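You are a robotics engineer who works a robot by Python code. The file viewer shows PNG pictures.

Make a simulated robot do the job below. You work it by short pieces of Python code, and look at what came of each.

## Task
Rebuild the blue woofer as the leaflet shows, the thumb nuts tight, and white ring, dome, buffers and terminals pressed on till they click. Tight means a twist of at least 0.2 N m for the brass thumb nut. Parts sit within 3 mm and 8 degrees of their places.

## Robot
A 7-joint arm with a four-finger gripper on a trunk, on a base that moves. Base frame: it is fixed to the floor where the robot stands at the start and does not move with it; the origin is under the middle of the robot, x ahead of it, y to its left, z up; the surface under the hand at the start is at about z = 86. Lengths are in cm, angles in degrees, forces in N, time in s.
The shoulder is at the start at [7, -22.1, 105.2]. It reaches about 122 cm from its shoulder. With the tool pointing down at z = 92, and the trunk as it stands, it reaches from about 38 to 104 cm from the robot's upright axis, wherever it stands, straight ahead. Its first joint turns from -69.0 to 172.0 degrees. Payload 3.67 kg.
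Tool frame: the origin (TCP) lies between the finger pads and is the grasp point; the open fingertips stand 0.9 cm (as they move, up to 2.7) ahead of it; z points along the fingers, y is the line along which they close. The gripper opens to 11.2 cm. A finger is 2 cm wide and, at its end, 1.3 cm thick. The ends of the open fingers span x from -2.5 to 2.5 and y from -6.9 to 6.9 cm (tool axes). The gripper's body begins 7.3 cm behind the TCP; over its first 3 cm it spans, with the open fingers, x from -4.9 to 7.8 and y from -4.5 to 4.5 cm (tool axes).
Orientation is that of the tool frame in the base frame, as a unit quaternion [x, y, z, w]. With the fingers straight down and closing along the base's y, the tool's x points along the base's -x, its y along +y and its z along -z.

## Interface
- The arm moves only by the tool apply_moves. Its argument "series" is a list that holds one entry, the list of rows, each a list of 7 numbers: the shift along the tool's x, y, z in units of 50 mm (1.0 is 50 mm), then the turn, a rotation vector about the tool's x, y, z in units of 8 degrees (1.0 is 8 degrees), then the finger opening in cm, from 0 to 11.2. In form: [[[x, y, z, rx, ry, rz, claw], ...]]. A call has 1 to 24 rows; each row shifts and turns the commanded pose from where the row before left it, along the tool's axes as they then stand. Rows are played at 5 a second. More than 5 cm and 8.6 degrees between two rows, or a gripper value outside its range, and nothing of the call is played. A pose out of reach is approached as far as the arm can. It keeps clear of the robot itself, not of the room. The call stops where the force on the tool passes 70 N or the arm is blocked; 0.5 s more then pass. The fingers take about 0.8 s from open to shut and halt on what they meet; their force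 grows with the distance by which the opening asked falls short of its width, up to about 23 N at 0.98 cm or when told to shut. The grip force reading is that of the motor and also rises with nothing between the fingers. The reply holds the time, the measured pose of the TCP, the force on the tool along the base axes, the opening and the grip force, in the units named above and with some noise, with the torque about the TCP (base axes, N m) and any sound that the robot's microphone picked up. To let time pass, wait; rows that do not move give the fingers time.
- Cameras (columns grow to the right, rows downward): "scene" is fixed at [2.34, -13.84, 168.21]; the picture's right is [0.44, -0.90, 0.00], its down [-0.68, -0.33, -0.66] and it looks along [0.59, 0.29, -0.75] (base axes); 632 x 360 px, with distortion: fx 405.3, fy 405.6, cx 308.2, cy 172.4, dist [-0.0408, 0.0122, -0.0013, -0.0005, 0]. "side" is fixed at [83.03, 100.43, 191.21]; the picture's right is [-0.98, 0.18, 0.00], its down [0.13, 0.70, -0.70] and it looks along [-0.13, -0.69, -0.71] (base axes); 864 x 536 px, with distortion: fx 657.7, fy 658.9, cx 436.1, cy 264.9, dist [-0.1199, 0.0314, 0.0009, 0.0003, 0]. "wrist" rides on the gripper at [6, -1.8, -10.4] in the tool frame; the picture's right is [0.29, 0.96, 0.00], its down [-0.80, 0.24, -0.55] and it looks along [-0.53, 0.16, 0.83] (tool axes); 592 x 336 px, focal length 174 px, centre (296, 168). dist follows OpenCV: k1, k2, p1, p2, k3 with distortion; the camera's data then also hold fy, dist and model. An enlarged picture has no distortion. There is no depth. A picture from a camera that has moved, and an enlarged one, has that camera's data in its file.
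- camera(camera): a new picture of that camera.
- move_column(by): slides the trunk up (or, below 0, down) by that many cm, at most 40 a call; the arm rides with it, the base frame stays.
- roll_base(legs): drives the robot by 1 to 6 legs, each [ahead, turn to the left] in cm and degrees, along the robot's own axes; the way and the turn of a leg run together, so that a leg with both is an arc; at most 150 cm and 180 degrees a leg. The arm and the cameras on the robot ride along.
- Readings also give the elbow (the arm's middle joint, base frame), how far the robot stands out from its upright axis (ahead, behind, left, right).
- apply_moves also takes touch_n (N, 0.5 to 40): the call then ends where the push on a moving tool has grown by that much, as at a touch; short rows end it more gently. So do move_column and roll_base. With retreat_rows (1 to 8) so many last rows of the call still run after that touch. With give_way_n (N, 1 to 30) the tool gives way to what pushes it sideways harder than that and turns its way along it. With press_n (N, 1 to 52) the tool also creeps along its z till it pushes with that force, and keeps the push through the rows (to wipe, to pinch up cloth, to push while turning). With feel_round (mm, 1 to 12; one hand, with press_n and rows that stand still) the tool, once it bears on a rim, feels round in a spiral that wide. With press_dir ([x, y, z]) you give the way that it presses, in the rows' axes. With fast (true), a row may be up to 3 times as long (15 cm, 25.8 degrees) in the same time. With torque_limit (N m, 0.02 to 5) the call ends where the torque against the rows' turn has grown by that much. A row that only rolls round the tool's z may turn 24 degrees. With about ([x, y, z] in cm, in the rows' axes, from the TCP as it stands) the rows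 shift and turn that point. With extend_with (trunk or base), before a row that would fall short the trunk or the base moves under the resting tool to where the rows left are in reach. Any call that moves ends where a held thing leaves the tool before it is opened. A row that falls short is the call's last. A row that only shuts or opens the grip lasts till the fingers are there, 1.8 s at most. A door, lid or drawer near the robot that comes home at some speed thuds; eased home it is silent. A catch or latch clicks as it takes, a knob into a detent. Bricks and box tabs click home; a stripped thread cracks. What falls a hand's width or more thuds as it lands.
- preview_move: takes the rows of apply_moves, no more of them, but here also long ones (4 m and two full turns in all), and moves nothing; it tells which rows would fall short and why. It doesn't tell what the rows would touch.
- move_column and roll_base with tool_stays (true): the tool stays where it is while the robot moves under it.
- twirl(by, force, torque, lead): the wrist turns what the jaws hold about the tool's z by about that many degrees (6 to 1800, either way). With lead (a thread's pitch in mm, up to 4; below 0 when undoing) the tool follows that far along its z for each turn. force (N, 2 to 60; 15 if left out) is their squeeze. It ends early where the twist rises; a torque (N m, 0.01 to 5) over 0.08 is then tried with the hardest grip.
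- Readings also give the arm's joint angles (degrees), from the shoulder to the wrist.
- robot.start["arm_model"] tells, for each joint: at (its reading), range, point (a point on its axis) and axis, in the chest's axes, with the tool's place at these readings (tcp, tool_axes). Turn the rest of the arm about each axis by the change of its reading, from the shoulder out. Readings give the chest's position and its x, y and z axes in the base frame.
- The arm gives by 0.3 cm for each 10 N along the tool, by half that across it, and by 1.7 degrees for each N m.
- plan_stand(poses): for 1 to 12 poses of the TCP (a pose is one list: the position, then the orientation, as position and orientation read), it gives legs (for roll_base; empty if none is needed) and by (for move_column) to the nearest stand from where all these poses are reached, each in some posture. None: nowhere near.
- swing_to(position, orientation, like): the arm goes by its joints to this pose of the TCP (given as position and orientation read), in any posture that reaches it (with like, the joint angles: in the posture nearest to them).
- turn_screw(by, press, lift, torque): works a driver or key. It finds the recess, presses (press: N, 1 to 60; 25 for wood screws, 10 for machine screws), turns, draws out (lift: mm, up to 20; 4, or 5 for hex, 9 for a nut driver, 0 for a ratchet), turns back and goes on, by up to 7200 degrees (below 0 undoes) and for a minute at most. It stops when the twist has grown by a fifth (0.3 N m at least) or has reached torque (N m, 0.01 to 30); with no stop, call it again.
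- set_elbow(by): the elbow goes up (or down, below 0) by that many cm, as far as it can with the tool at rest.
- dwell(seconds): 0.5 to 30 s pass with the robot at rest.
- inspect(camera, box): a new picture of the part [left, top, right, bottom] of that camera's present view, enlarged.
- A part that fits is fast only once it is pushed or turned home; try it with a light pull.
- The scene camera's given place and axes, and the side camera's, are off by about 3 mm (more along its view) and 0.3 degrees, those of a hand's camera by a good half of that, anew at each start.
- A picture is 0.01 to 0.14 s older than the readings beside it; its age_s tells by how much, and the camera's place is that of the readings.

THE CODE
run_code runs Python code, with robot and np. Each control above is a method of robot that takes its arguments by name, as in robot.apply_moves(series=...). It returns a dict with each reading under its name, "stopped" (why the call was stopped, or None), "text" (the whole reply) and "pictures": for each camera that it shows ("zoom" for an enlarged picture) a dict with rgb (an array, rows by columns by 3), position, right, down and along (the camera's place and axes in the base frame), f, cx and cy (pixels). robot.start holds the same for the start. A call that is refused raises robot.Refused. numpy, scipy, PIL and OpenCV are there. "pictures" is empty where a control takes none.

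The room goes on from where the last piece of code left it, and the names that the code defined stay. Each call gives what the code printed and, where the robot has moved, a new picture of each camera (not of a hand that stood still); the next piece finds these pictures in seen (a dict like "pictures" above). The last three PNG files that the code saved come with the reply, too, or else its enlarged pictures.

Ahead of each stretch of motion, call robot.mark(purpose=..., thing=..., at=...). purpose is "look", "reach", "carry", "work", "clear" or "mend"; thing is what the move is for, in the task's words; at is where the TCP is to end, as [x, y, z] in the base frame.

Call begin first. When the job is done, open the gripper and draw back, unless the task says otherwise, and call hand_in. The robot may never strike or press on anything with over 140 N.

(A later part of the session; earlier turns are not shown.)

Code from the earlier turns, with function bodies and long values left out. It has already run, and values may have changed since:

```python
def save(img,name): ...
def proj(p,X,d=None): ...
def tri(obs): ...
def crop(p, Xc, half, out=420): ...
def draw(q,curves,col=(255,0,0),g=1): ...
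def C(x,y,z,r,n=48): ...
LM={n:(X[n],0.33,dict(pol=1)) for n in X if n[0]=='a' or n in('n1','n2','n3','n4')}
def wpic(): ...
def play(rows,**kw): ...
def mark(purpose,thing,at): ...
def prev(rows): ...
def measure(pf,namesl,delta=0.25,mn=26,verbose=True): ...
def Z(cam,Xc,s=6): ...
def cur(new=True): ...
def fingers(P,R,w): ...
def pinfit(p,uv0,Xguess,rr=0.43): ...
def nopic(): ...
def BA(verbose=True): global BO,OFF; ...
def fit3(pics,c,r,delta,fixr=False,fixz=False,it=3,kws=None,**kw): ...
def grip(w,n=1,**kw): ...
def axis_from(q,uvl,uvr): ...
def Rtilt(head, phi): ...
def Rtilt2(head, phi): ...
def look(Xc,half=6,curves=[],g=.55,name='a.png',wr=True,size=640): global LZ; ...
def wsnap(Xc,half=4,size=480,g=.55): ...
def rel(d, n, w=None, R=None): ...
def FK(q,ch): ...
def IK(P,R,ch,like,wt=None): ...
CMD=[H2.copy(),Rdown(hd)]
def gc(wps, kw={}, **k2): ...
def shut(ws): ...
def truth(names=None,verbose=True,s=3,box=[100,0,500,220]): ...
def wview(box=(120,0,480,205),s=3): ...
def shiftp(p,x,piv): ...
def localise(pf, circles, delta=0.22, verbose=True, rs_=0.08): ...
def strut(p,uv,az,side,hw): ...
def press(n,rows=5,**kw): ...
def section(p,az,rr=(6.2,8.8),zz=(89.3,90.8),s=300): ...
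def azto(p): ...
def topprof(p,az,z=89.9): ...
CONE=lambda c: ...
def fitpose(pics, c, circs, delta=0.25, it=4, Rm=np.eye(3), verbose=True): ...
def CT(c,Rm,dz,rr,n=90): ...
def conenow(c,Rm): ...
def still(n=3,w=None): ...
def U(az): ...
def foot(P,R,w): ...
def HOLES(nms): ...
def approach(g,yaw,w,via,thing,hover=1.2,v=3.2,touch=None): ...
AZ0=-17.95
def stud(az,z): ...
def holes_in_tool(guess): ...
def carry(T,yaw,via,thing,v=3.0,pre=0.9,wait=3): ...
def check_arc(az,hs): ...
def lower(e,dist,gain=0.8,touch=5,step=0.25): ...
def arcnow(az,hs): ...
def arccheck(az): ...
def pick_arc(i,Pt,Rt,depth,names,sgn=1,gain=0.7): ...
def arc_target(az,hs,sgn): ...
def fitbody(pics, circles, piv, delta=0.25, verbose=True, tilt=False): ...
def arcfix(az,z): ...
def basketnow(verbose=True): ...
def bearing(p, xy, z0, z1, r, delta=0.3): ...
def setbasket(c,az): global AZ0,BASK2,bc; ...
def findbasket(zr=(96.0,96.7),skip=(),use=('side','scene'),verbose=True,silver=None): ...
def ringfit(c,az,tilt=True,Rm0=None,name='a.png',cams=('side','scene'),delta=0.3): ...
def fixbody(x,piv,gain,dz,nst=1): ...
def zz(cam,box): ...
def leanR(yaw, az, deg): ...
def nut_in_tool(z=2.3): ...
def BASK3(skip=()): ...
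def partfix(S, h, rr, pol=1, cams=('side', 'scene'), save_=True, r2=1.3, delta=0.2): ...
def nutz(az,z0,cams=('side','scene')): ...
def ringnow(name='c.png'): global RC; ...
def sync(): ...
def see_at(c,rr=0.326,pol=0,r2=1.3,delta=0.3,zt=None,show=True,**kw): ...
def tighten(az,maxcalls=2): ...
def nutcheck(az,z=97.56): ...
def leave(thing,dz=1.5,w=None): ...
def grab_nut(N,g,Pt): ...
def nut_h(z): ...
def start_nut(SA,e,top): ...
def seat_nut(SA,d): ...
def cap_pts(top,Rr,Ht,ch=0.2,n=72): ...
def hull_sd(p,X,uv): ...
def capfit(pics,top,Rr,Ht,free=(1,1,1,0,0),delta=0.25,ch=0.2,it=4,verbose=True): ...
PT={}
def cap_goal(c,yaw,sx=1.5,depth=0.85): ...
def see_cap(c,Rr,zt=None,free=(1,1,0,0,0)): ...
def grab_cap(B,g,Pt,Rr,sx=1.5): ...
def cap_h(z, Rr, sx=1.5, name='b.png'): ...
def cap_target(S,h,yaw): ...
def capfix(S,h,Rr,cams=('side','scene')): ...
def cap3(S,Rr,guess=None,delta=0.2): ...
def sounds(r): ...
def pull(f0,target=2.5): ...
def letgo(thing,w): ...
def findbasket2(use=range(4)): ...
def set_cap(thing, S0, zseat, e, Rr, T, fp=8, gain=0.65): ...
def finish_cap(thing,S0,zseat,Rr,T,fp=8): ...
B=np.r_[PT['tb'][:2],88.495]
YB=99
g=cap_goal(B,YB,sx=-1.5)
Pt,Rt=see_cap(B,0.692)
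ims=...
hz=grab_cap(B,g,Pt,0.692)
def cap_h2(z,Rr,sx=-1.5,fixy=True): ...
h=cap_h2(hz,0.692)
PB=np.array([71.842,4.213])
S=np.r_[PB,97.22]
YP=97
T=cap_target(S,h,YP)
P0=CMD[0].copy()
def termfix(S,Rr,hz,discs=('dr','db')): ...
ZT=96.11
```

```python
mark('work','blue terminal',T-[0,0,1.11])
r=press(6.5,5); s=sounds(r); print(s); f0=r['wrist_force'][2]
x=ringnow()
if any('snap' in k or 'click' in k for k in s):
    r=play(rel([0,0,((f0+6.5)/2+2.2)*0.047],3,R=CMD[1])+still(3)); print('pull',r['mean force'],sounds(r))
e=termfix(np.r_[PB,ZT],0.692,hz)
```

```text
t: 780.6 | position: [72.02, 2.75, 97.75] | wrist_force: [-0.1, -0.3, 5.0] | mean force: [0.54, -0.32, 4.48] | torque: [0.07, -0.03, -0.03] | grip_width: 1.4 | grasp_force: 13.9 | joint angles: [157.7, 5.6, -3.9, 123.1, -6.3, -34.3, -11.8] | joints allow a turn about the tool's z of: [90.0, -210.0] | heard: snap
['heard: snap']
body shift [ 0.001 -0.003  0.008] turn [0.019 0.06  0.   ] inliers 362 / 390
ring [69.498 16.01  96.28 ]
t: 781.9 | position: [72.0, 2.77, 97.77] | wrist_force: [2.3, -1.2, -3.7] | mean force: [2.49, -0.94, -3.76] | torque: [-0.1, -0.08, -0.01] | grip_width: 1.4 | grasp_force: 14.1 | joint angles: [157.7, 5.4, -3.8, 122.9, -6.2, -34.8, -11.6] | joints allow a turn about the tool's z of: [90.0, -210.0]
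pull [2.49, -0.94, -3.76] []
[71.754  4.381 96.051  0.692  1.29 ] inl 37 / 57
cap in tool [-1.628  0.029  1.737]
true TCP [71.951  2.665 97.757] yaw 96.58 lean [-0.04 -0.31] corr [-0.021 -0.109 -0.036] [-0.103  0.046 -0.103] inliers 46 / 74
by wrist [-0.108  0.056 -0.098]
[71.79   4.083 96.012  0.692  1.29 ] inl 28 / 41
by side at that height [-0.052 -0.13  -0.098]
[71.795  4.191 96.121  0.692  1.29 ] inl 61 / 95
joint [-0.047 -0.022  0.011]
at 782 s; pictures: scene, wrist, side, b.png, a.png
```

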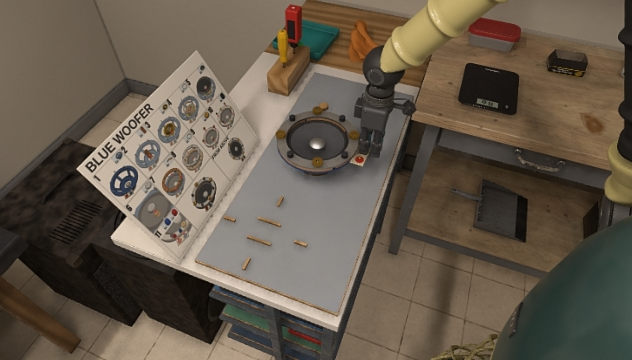

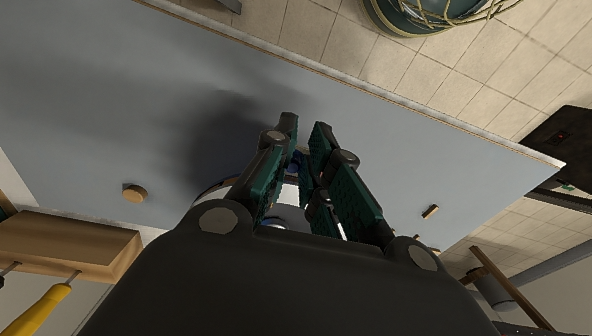

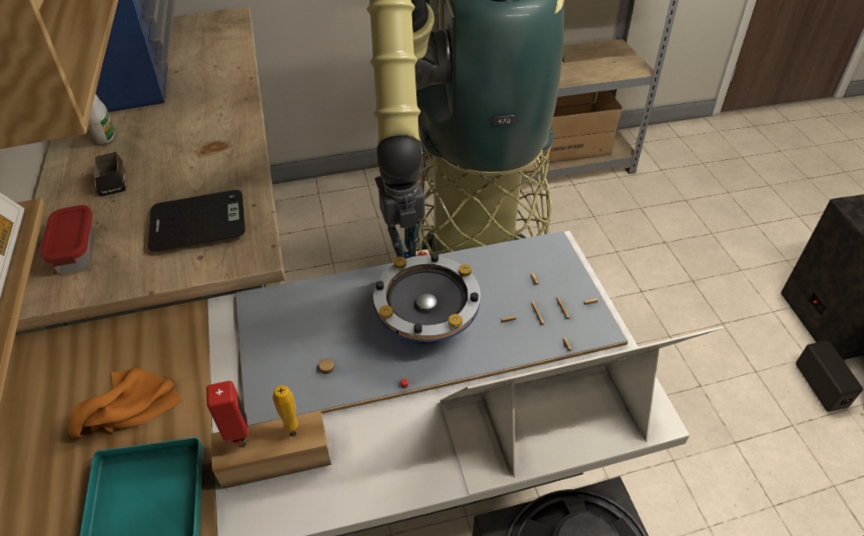

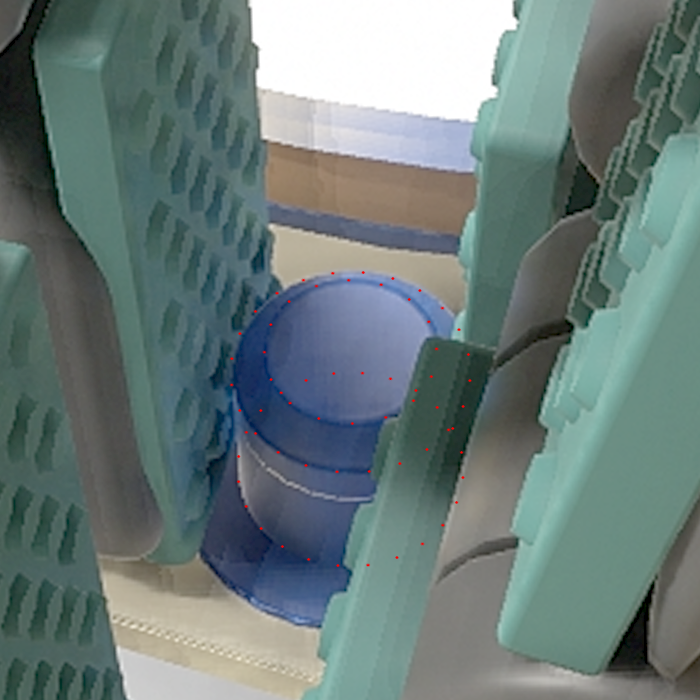

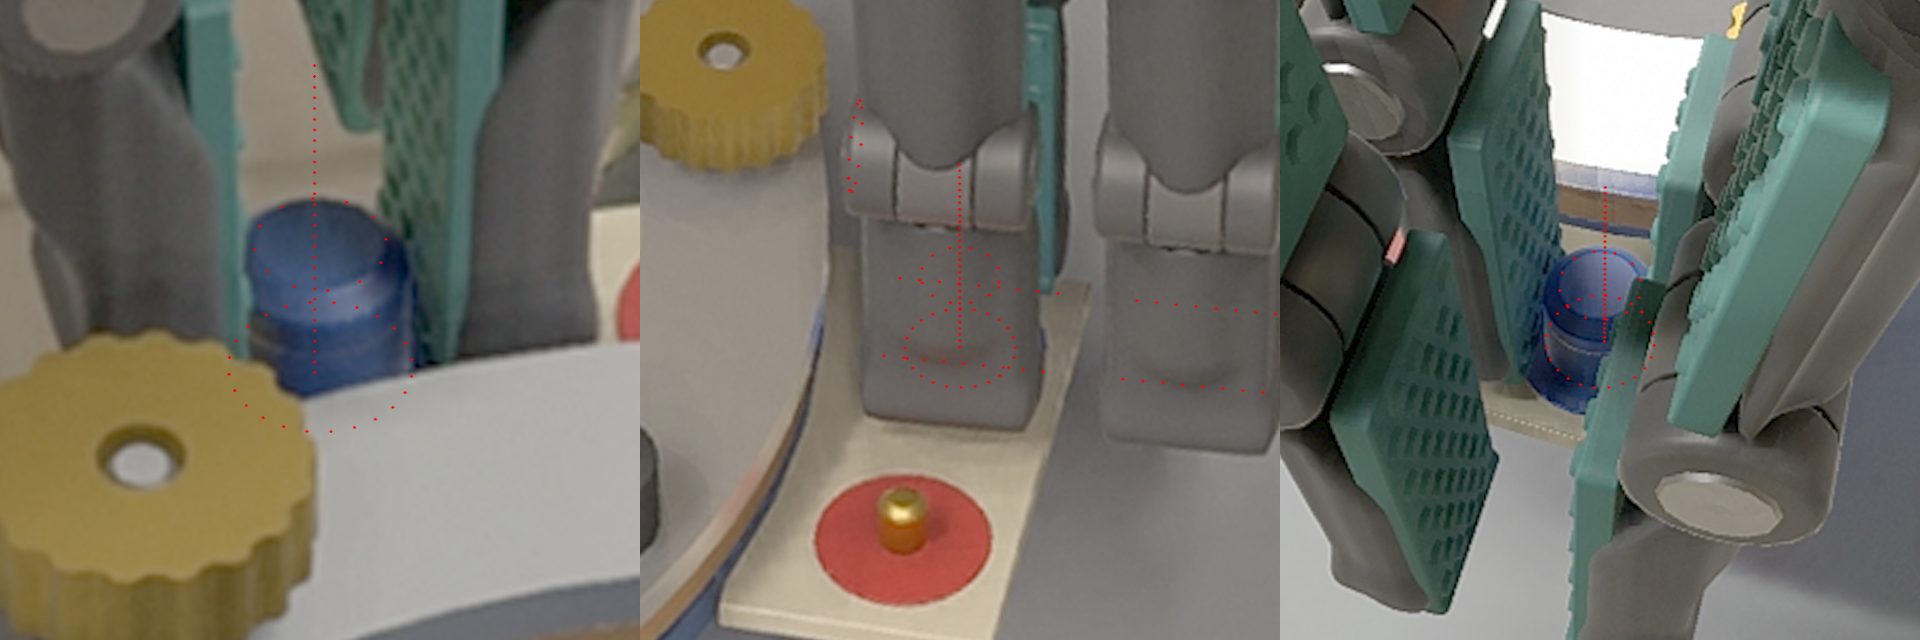

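```python
P0=letgo('blue terminal',2.1)
B=np.r_[PT['tr'][:2],88.495]; YB=148; g=cap_goal(B,YB,sx=-1.5)
mark('reach','red terminal',g)
gc([(P0+[0,-0.1,4.8],None,2.2),(np.r_[g[:2]+[-0.2,-0.8],102.4],YB-4,2.3),(g+[0,0.1,6.0],YB,2.3),(g+[0,0,1.2],None,2.3)],v=3.0,blend=1.6)
play(still(2))
Pt,Rt=see_cap(B,0.692)
findbasket2(); x=ringnow()
for n in('dr','db'):
    c=LM[n][0]; ps=[Z('side',c),Z('scene',c)]
    o=fit3(ps,c,1.1,0.15,n=48,pol=0,fixr=True,fixz=True); print(n,c,o)
    if n=='dr': PR=o[0][:2]; print([bearing(p,PR,94.95,95.25,0.3,0.15) for p in ps])
e=cap3(np.r_[LM['db'][0][:2],ZT],0.692)
```

```text
t: 783.4 | position: [72.02, 2.77, 97.73] | wrist_force: [-0.5, 0.0, 0.7] | mean force: [0.57, 0.38, 0.44] | torque: [0.0, -0.02, 0.03] | grip_width: 2.11 | grasp_force: 0.1 | joint angles: [157.6, 5.4, -3.9, 122.9, -6.2, -34.7, -11.6] | joints allow a turn about the tool's z of: [90.0, -210.0]
t: 784.1 | position: [72.15, 2.88, 99.18] | wrist_force: [-0.4, 0.2, 0.4] | torque: [-0.02, -0.01, 0.02] | grip_width: 2.11 | grasp_force: 0.0 | joint angles: [158.9, 5.4, -3.9, 122.5, -6.2, -36.4, -11.7] | joints allow a turn about the tool's z of: [90.0, -210.0]
t: 787.7 | position: [77.94, 29.27, 91.48] | wrist_force: [0.3, -0.5, 0.1] | torque: [0.01, 0.01, 0.02] | grip_width: 2.23 | grasp_force: 0.0 | joint angles: [130.3, 16.3, 9.5, 81.1, -22.5, -51.8, -53.9] | joints allow a turn about the tool's z of: [270.0, -140.0]
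t: 788.1 | position: [77.94, 29.26, 91.49] | wrist_force: [-0.5, 0.0, 0.1] | mean force: [-0.04, 0.23, -0.01] | torque: [-0.04, -0.01, -0.03] | grip_width: 2.23 | grasp_force: 0.1 | joint angles: [130.4, 16.3, 9.5, 81.1, -22.5, -51.8, -53.9] | joints allow a turn about the tool's z of: [270.0, -140.0]
[76.444 30.143 88.483  0.692  1.29 ] inl 63 / 64
true TCP [77.859 29.195 91.479] CMD [77.628 29.358 91.48 ] in tool [-1.771 -0.002  2.991] free z [-1.796  0.005  3.034]
basket [69.543 16.08 ] az -19.71 n 12 max 0.012
body shift [-0.004  0.006  0.006] turn [ 0.004  0.075 -0.   ] inliers 292 / 318
ring [69.494 16.016 96.278]
dr [68.434  4.049 94.802] (array([68.447,  4.045, 94.802,  1.1  ]), 0.004, 78)
[(array([-0.989,  0.148]), np.float64(0.010330402519415194), np.float64(0.5443263698773888), np.float32(3.9072335)), (array([ 0.262, -0.965]), np.float64(-0.001185828459051963), np.float64(0.5962134875210939), np.float32(3.2184157))]
db [71.821  4.212 94.801] (array([71.83 ,  4.21 , 94.801,  1.1  ]), 0.007, 56)
[71.828  4.206 96.139  0.692  1.29 ] inl 89 / 103
offset [ 0.007 -0.006  0.029]
at 788 s; pictures: scene, wrist, side, b.png, a.png
```

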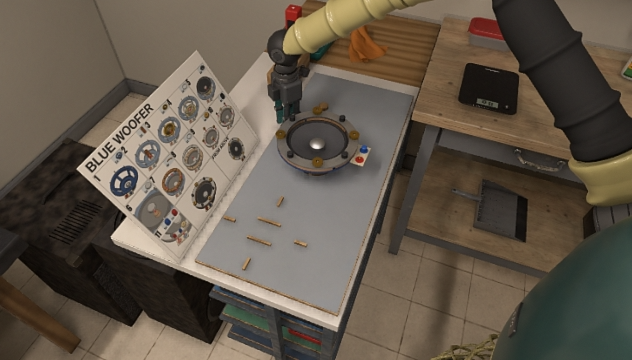

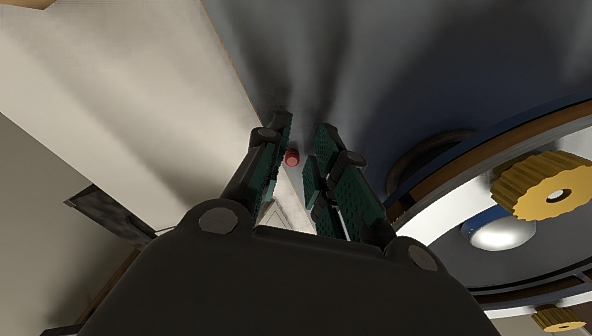

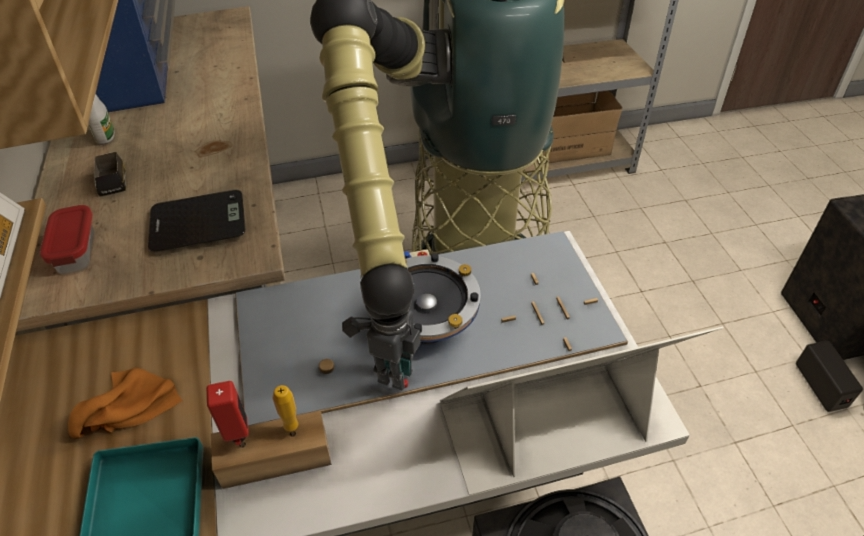

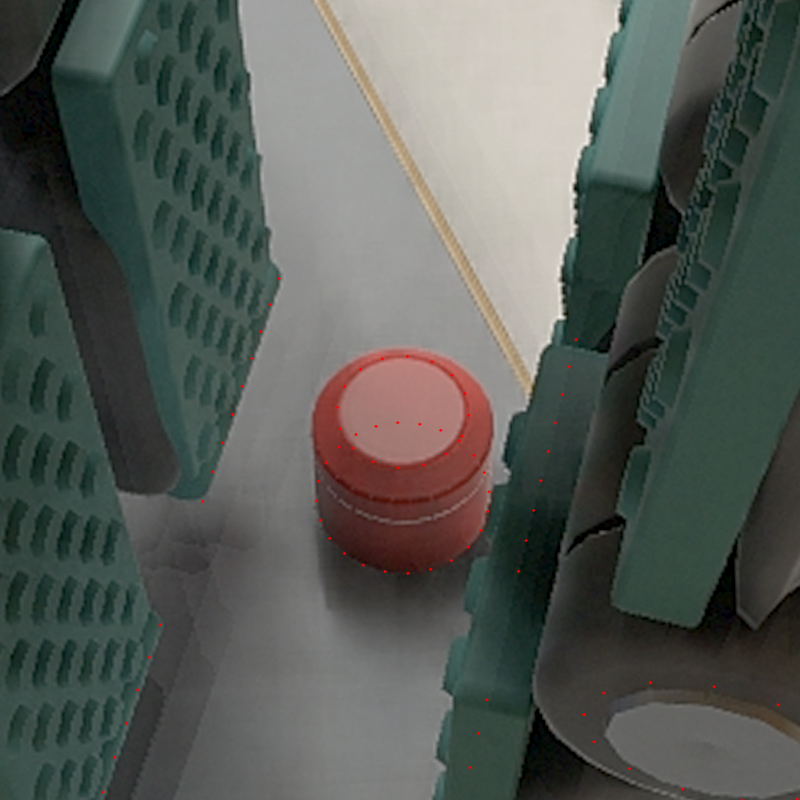

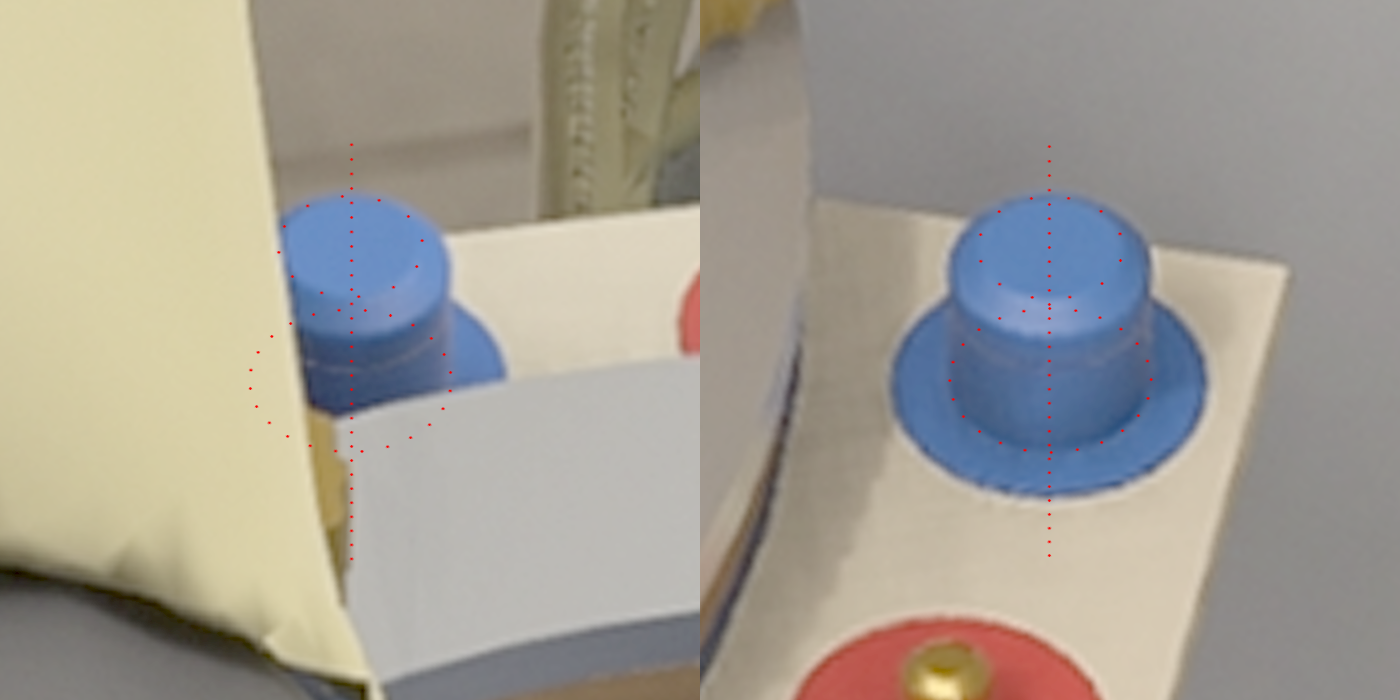

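```python
hz=grab_cap(B,g,Pt,0.692)
h=cap_h2(hz,0.692); assert abs(h[0]+1.5)<0.3; h[1]=0.0
S=np.r_[PR,97.22]; YP=83; T=cap_target(S,h,YP); P0=CMD[0].copy()
r=carry(T,YP,[(P0+[0,0.1,3],None,None),(np.r_[P0[:2]+[0,0.1],102.6],None,None),(np.r_[T[:2]+[0.1,0.2],102.9],YP,None)],'red terminal',v=3.0,pre=0.8)
e=termfix(S,0.692,hz,discs=('dr',))
```

```text
t: 789.6 | position: [77.85, 29.37, 90.12] | wrist_force: [-0.2, 0.9, -1.0] | torque: [0.02, -0.01, 0.0] | grip_width: 2.23 | grasp_force: 0.0 | joint angles: [129.4, 16.2, 9.5, 81.0, -22.6, -51.0, -53.8] | joints allow a turn about the tool's z of: [270.0, -140.0]
[76.319 30.135 88.481  0.692  1.29 ] inl 61 / 67
true TCP [77.722 29.312 90.193] CMD [77.628 29.358 90.28 ] in tool [-1.595  0.019  1.706] free z [-1.616  0.025  1.741]
t: 790.3 | position: [77.59, 29.38, 90.23] | wrist_force: [-0.1, 0.0, -0.3] | torque: [0.01, 0.01, 0.0] | grip_width: 1.84 | grasp_force: 0.0 | joint angles: [129.4, 16.2, 9.7, 80.9, -22.6, -51.1, -54.2] | joints allow a turn about the tool's z of: [270.0, -140.0]
t: 791.5 | position: [77.6, 29.38, 90.27] | wrist_force: [-0.5, -0.3, 1.7] | mean force: [-0.16, 0.12, 0.56] | torque: [-0.01, 0.07, 0.02] | grip_width: 1.39 | grasp_force: 22.3 | joint angles: [129.4, 16.3, 9.8, 80.9, -22.6, -51.2, -54.3] | joints allow a turn about the tool's z of: [270.0, -140.0]
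[76.492 30.217 88.657  0.692  1.29 ] inl 37 / 54
cap in tool [-1.402 -0.039  1.697]
t: 795.4 | position: [68.18, 2.73, 100.06] | wrist_force: [0.2, 0.0, -0.1] | torque: [0.01, 0.0, -0.02] | grip_width: 1.39 | grasp_force: 22.8 | joint angles: [159.9, 0.0, -2.5, 123.1, 1.6, -36.6, -0.8] | joints allow a turn about the tool's z of: [70.0, -230.0]
t: 796.9 | position: [68.26, 2.83, 99.24] | wrist_force: [0.1, -0.4, 0.1] | mean force: [-0.21, -0.05, 0.02] | torque: [0.03, -0.04, -0.03] | grip_width: 1.39 | grasp_force: 23.0 | joint angles: [159.0, 0.1, -2.5, 123.4, 1.5, -35.5, -0.9] | joints allow a turn about the tool's z of: [70.0, -230.0]
[68.443  4.274 97.398  0.692  1.29 ] inl 30 / 55
cap in tool [-1.579  0.031  1.698]
true TCP [68.231  2.754 99.182] yaw 82.72 lean [-0.1   0.23] corr [-0.051  0.057  0.092] [ 0.005 -0.016 -0.166] inliers 50 / 75
by wrist [-0.05   0.285  0.27 ]
[68.422  4.498 97.49   0.692  1.29 ] inl 44 / 67
by side at that height [-0.025  0.453  0.27 ]
[68.402  4.384 97.378  0.692  1.29 ] inl 62 / 108
joint [-0.045  0.339  0.158]
at 797 s; pictures: scene, wrist, side, b.png, a.png
```

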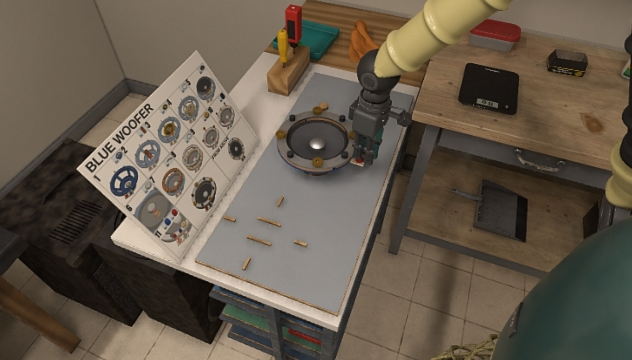

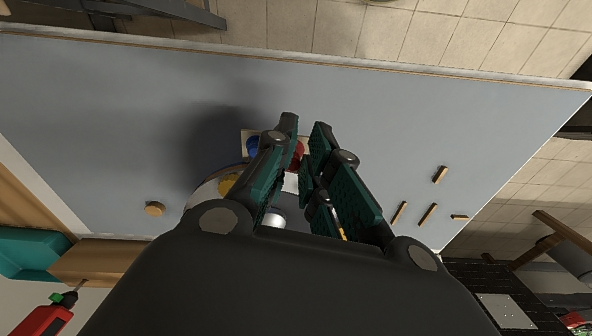

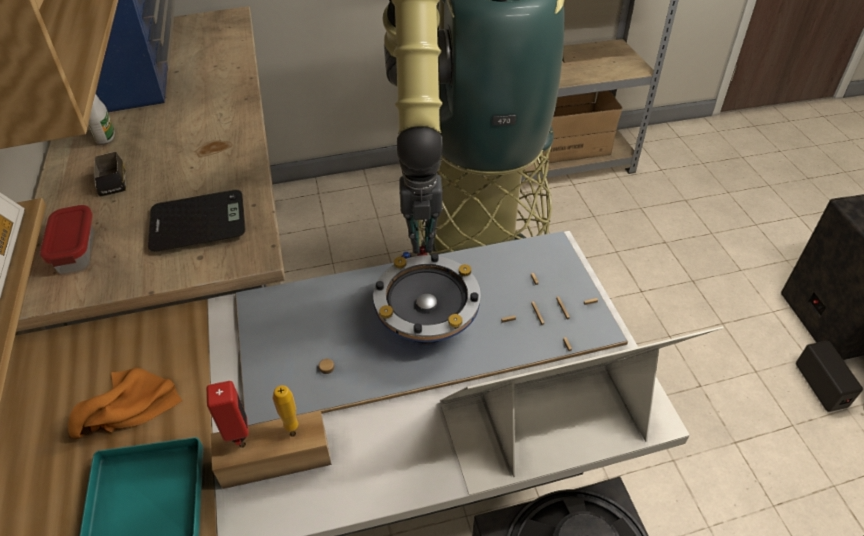

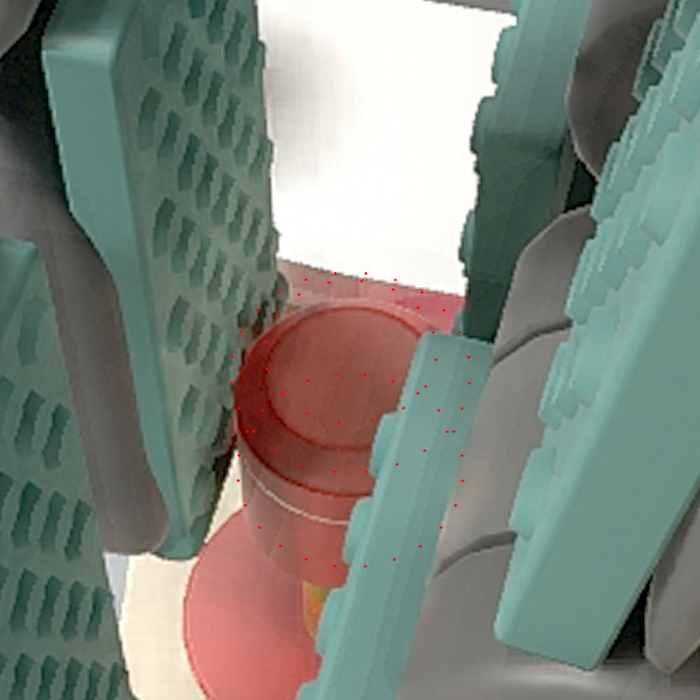

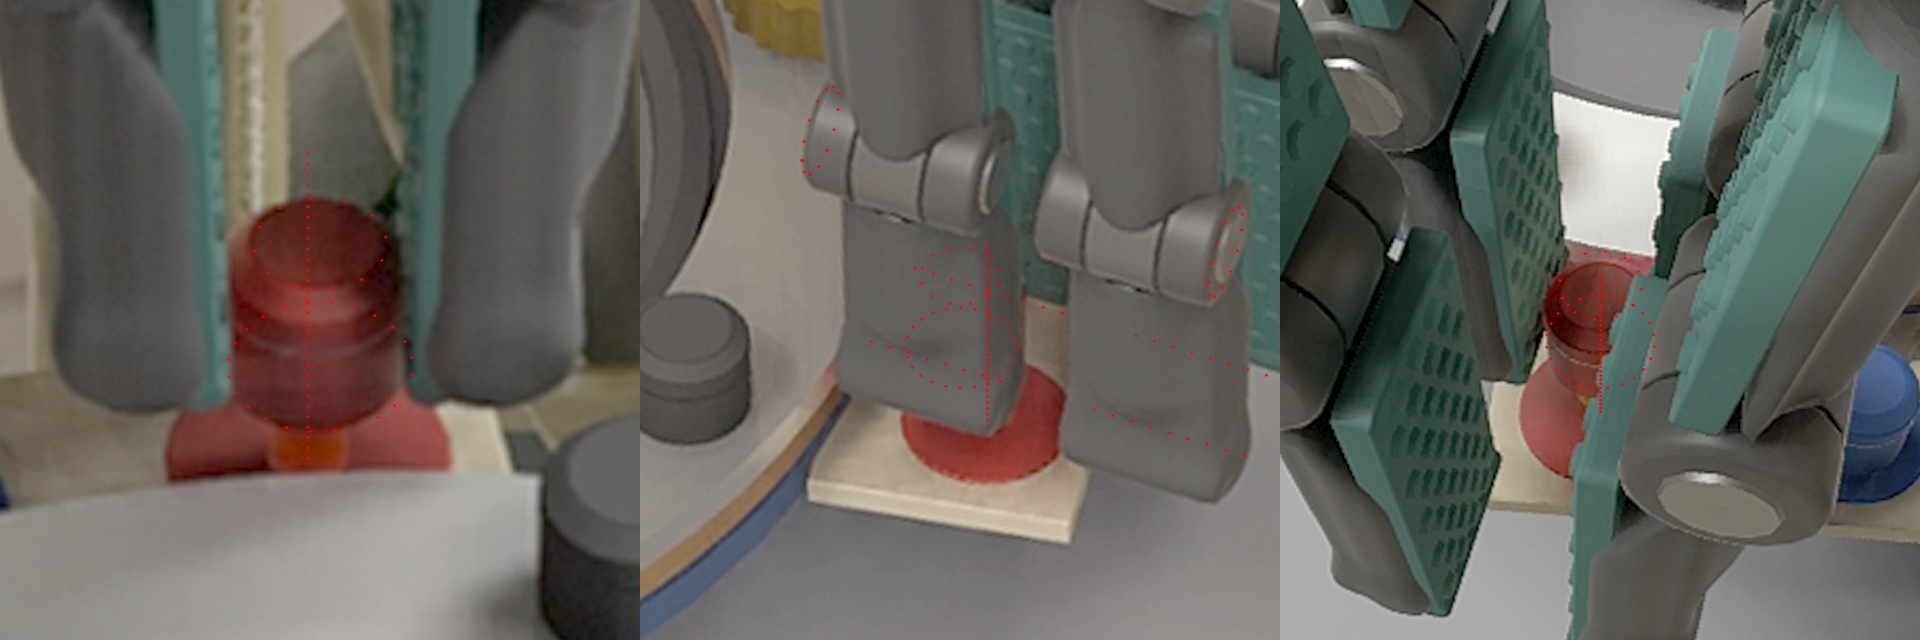

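```python
def redfix(S,hz=1.8,hx=-1.47):
    P,R=cur(); c=P+R.apply([hx,0.0,hz]); p=Z('wrist',c,5)
    o=fit3([p],c,0.49,0.07,n=60,pol=0,fixr=True,fixz=True,it=3); h=R.inv().apply(o[0][:3]-P); print('cap in tool',h,o[1:])
    c=o[0][:3]; save(draw(crop(p,c,2,700),[C(*c,.49,16),C(*(c-[0,0,.2]),.692,24),C(*(c-[0,0,1.29]),.692,24)],g=.55),'b.png')
    wpic(); pf=wview((60,0,592,260),3)
    pq,Pt,Rt=localise(pf,BASK3()[:2]+HOLES(['dr'])+[(np.r_[LM['db'][0][:2],96.14],0.49,{})],delta=0.3); c=Pt+Rt.apply(h); print('by wrist',c-S)
    ps=Z('side',c); o=capfit([ps],c,0.692,1.29,free=(1,1,0,0,0),delta=0.2); print('by side at that height',o[:3]-S)
    cc=tri([(ps,proj(ps,o[:3]),None),(pq,proj(pq,c),None)]); print('crossed',cc-S); c=cc
    ax=np.array([[S[0],S[1],z] for z in np.linspace(94.8,98,30)]); cv=[C(*c,.49,12),C(*(c-[0,0,1.29]),.692,24),ax]
    save(np.hstack([draw(crop(p,c-[0,0,.8],hf,640),cv+(fingers(c-Rt.apply(h),Rt,1.39) if i==1 else []),g=.55) for i,(p,hf) in enumerate(((ps,2.4),(Z('scene',c),4),(pq,4)))]),'a.png'); return c-S
e=redfix(S)
assert 0.12<e[1]<0.34
mark('carry','red terminal',T-[0,0,1.08])
r=play(rel([-0.75*e[0],-0.75*e[1],-0.2],1,R=CMD[1])+still(1))
e=redfix(S)
```

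```text
cap in tool [-1.482 -0.004  1.8  ] (0.003, 39)
true TCP [68.239  2.744 99.195] yaw 82.76 lean [-0.11  0.23] corr [-0.044  0.047  0.105] [ 0.001 -0.007 -0.121] inliers 57 / 86
by wrist [-0.021  0.176  0.181]
[68.41   4.404 97.401  0.692  1.29 ] inl 44 / 65
by side at that height [-0.037  0.359  0.181]
crossed [-0.042  0.248  0.072]
t: 797.4 | position: [68.29, 2.53, 98.83] | wrist_force: [0.2, 0.1, 0.0] | torque: [0.01, 0.02, 0.01] | grip_width: 1.39 | grasp_force: 22.6 | joint angles: [159.0, 0.2, -2.5, 123.7, 1.5, -35.1, -0.9] | joints allow a turn about the tool's z of: [70.0, -230.0]
cap in tool [-1.489 -0.011  1.8  ] (0.009, 33)
true TCP [68.261  2.502 98.996] yaw 82.78 lean [-0.06  0.13] corr [ 0.005  0.03  -0.012] [-0.004  0.065  0.012] inliers 59 / 81
by wrist [ 0.01  -0.063 -0.021]
[68.452  4.211 97.199  0.692  1.29 ] inl 42 / 59
by side at that height [ 0.005  0.165 -0.021]
crossed [-0.009  0.026 -0.158]
at 797 s; pictures: scene, wrist, side, b.png, a.png
```

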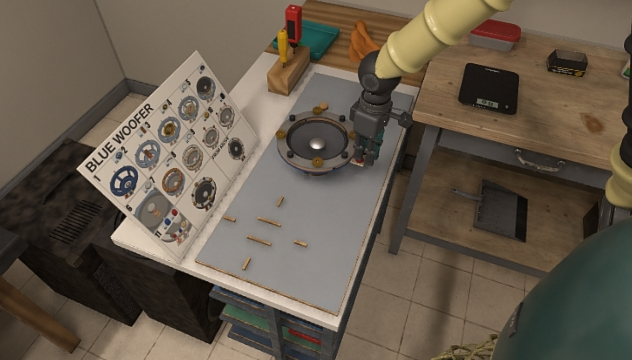

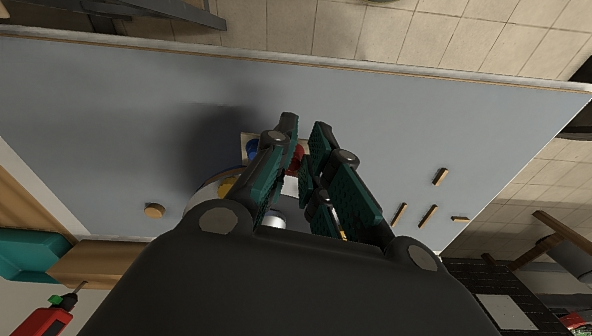

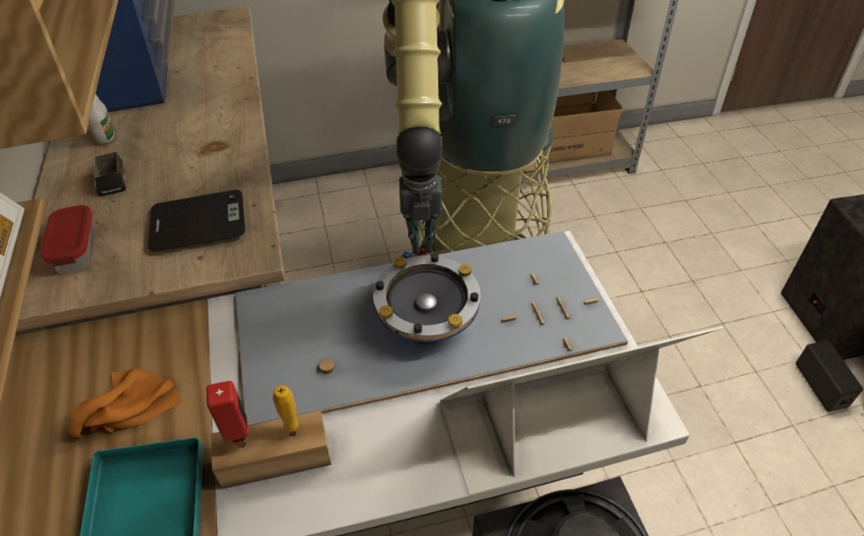

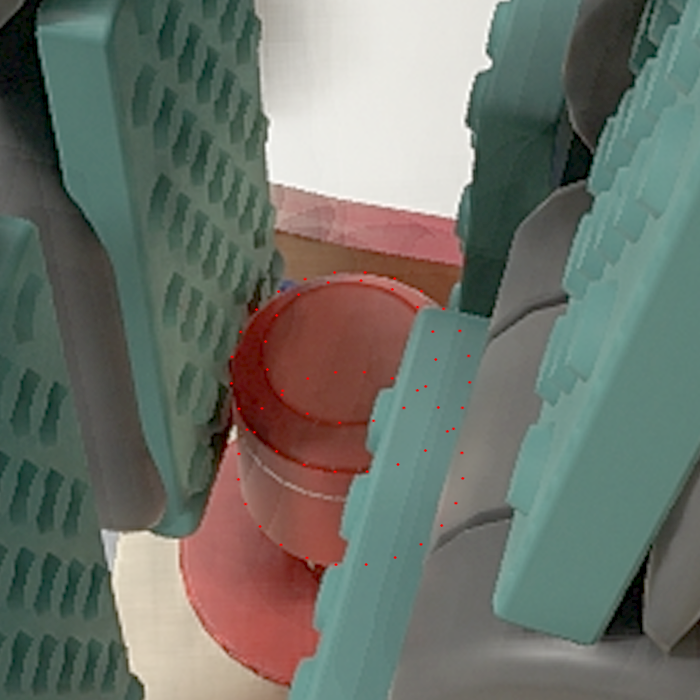

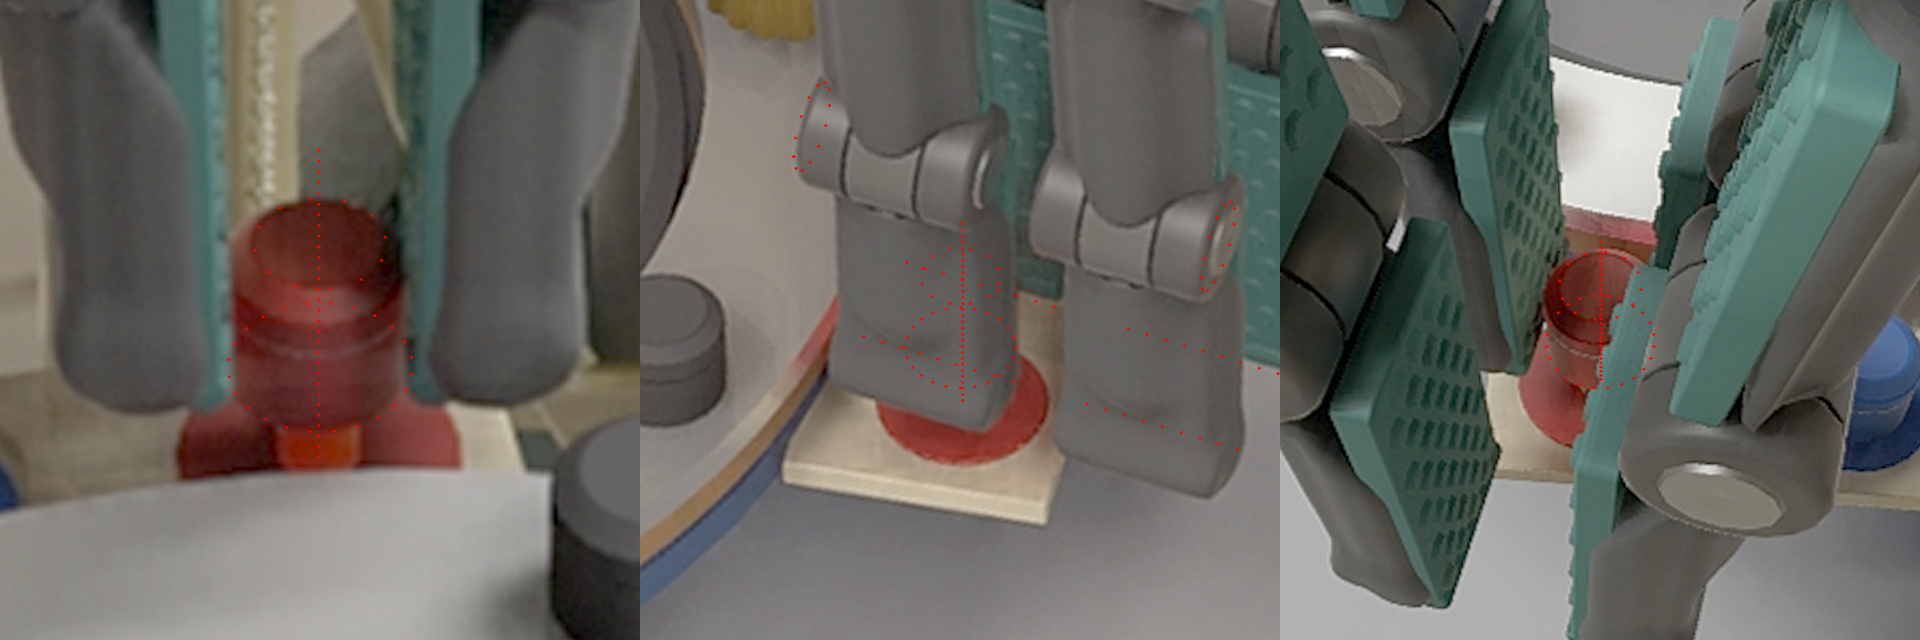

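```python
ZT=96.14; z0=r['position'][2]
r=lower(np.array([0,0.0]),97.06-ZT-0.27,gain=0.5,touch=3,step=0.16)
e=redfix(np.r_[PR,ZT])
if e[2]<0.42 and np.linalg.norm(e[:2])<0.12:
    mark('work','red terminal',T-[0,0,1.08])
    r=press(6.5,5); s=sounds(r); print(s); f0=r['wrist_force'][2]
    x=ringnow()
    if any('snap' in k or 'click' in k for k in s):
        r=play(rel([0,0,((f0+6.5)/2+1.6)*0.047],3,R=CMD[1])+still(3)); print('pull',r['mean force'],sounds(r))
    e=redfix(np.r_[PR,ZT])
```

```text
t: 799.1 | position: [68.2, 2.6, 98.13] | wrist_force: [0.0, 0.3, -0.2] | torque: [0.0, 0.01, -0.01] | grip_width: 1.39 | grasp_force: 22.9 | joint angles: [158.3, 0.2, -2.5, 123.8, 1.5, -34.3, -0.9] | joints allow a turn about the tool's z of: [70.0, -230.0]
cap in tool [-1.498 -0.01   1.8  ] (0.013, 31)
true TCP [68.208  2.521 98.356] yaw 82.81 lean [-0.04  0.07] corr [ 0.067 -0.006  0.137] [0.024 0.029 0.012] inliers 52 / 75
by wrist [-0.044 -0.037  0.418]
[68.383  4.241 96.558  0.692  1.29 ] inl 38 / 51
by side at that height [-0.064  0.196  0.418]
crossed [-0.07   0.055  0.279]
t: 800.3 | position: [68.31, 2.47, 97.89] | wrist_force: [-0.3, -1.7, 6.2] | mean force: [-0.6, -1.1, 3.48] | torque: [0.08, -0.03, -0.01] | grip_width: 1.39 | grasp_force: 22.6 | joint angles: [158.1, 0.2, -2.5, 124.0, 1.5, -33.7, -0.9] | joints allow a turn about the tool's z of: [70.0, -230.0] | heard: snap
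['heard: snap']
body shift [ 0.003 -0.005  0.008] turn [0.001 0.039 0.   ] inliers 351 / 386
ring [69.497 16.012 96.28 ]
t: 801.6 | position: [68.31, 2.49, 97.9] | wrist_force: [0.7, -1.9, 1.0] | mean force: [0.61, -2.77, 1.19] | torque: [-0.07, -0.05, -0.01] | grip_width: 1.39 | grasp_force: 22.8 | joint angles: [158.0, 0.2, -2.5, 123.9, 1.5, -34.1, -0.9] | joints allow a turn about the tool's z of: [70.0, -230.0]
pull [0.61, -2.77, 1.19] []
cap in tool [-1.507 -0.015  1.8  ] (0.017, 28)
true TCP [68.254  2.495 98.069] yaw 82.83 lean [-0.01  0.09] corr [-0.008  0.021  0.077] [0.001 0.058 0.028] inliers 61 / 82
by wrist [ 0.01  -0.054  0.131]
[68.397  4.178 96.271  0.692  1.29 ] inl 29 / 41
by side at that height [-0.05   0.133  0.131]
crossed [-0.033  0.023  0.02 ]
at 802 s; pictures: scene, wrist, side, b.png, a.png
```

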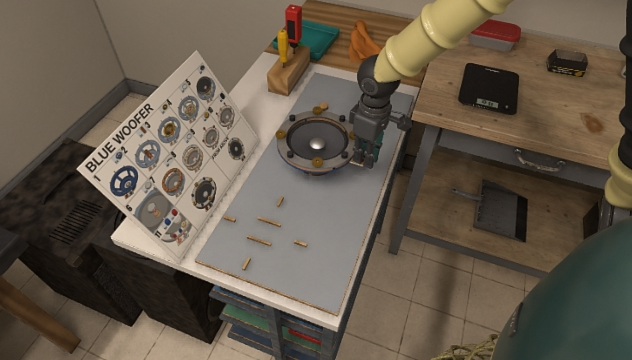

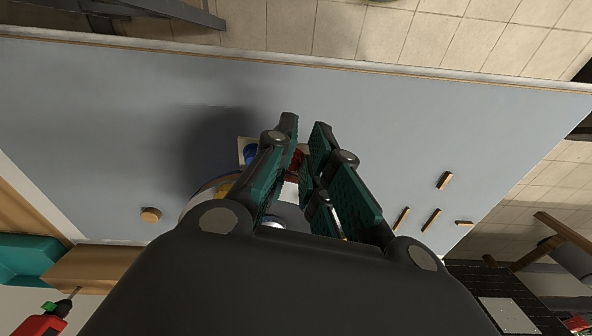

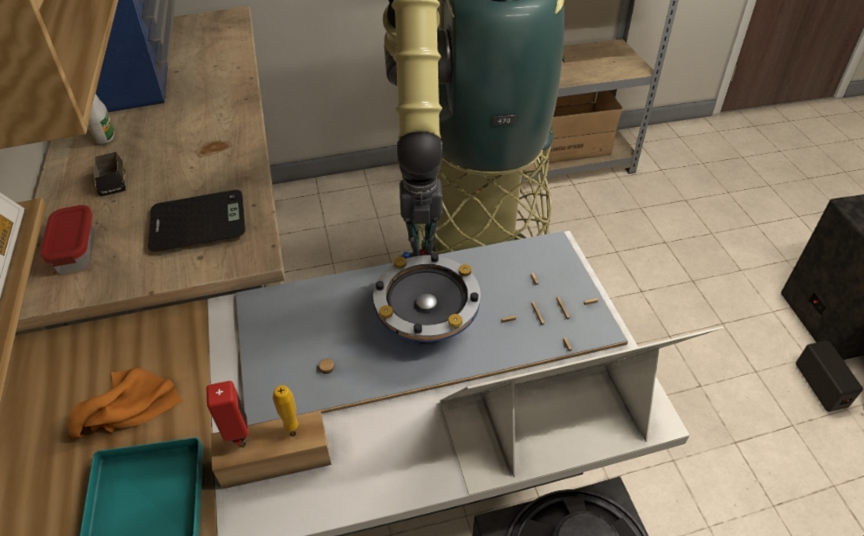

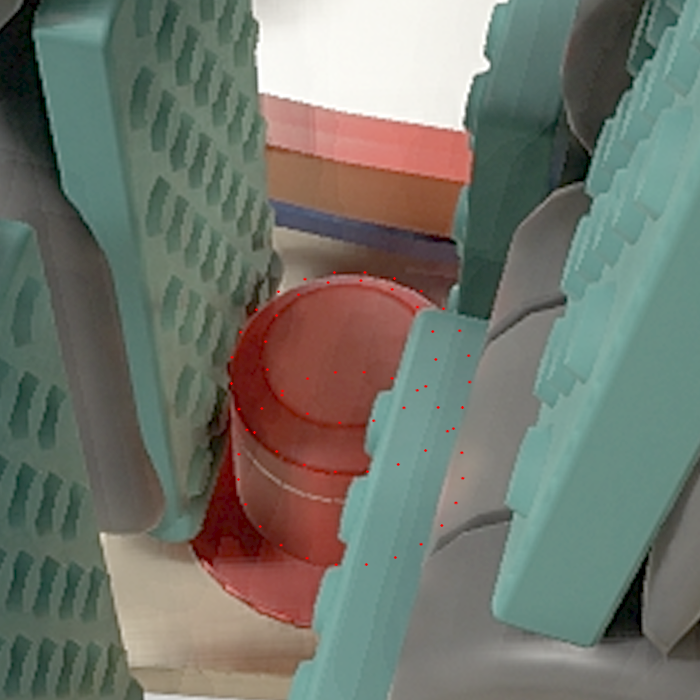

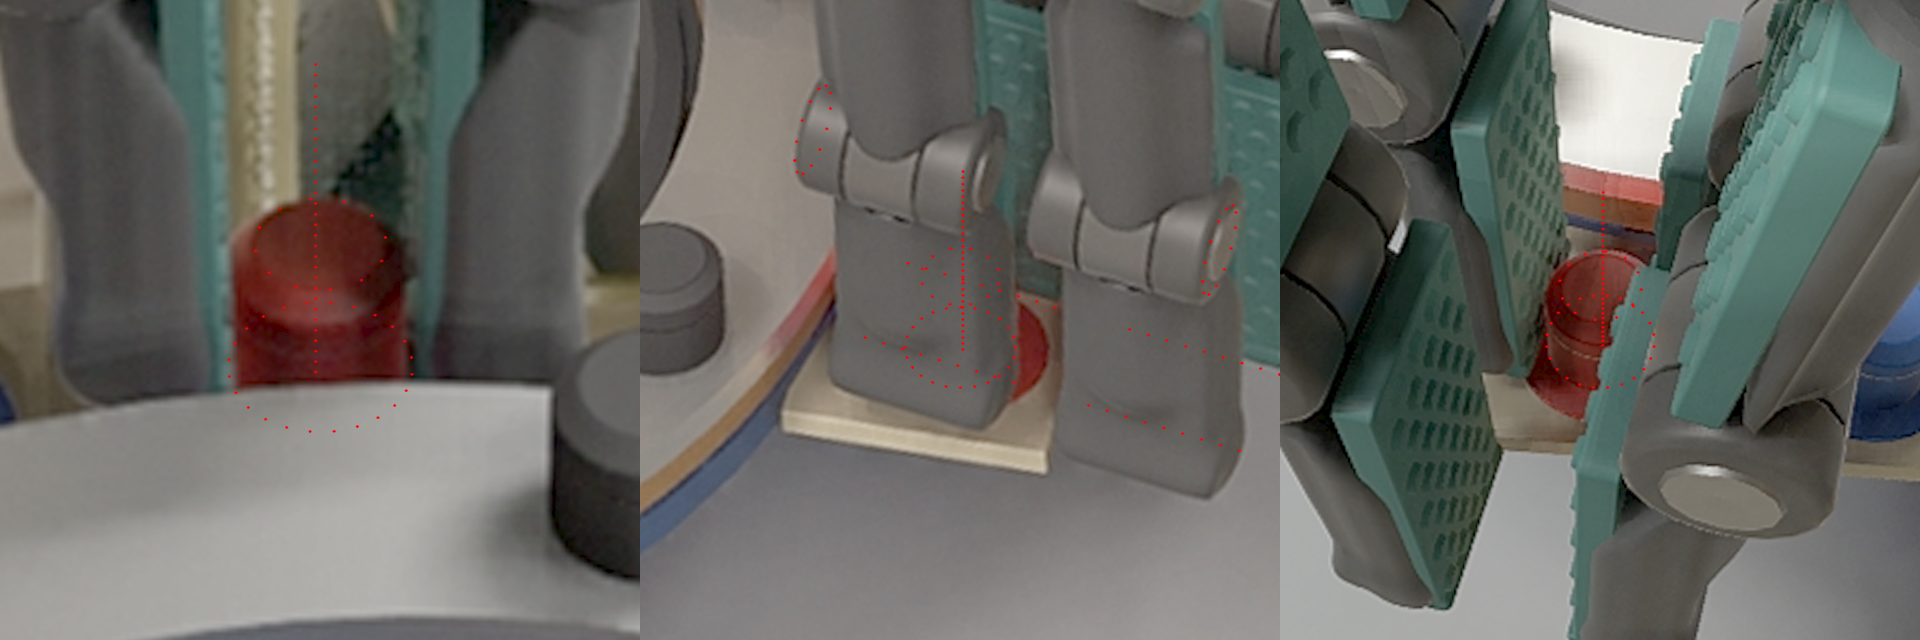

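```python
r=play(rel([0,-0.03,0.16],1,R=CMD[1])+still(3)); print('pull',r['mean force'],sounds(r))
e=redfix(np.r_[PR,ZT])
```

```text
t: 802.5 | position: [68.32, 2.51, 97.92] | wrist_force: [-0.4, -0.9, -4.2] | mean force: [-0.3, -1.59, -4.32] | torque: [-0.12, 0.03, 0.02] | grip_width: 1.39 | grasp_force: 22.8 | joint angles: [158.0, 0.3, -2.5, 123.7, 1.5, -34.6, -0.9] | joints allow a turn about the tool's z of: [70.0, -230.0]
pull [-0.3, -1.59, -4.32] []
cap in tool [-1.492 -0.005  1.8  ] (0.011, 26)
true TCP [68.264  2.491 98.113] yaw 82.96 lean [-0.2  -0.31] corr [ 0.031 -0.059  0.14 ] [-0.009  0.061  0.03 ] inliers 56 / 85
by wrist [-0.002 -0.084  0.165]
[68.412  4.207 96.305  0.692  1.29 ] inl 34 / 45
by side at that height [-0.035  0.161  0.165]
crossed [-0.036  0.013  0.017]
at 803 s; pictures: scene, wrist, side, b.png, a.png
```

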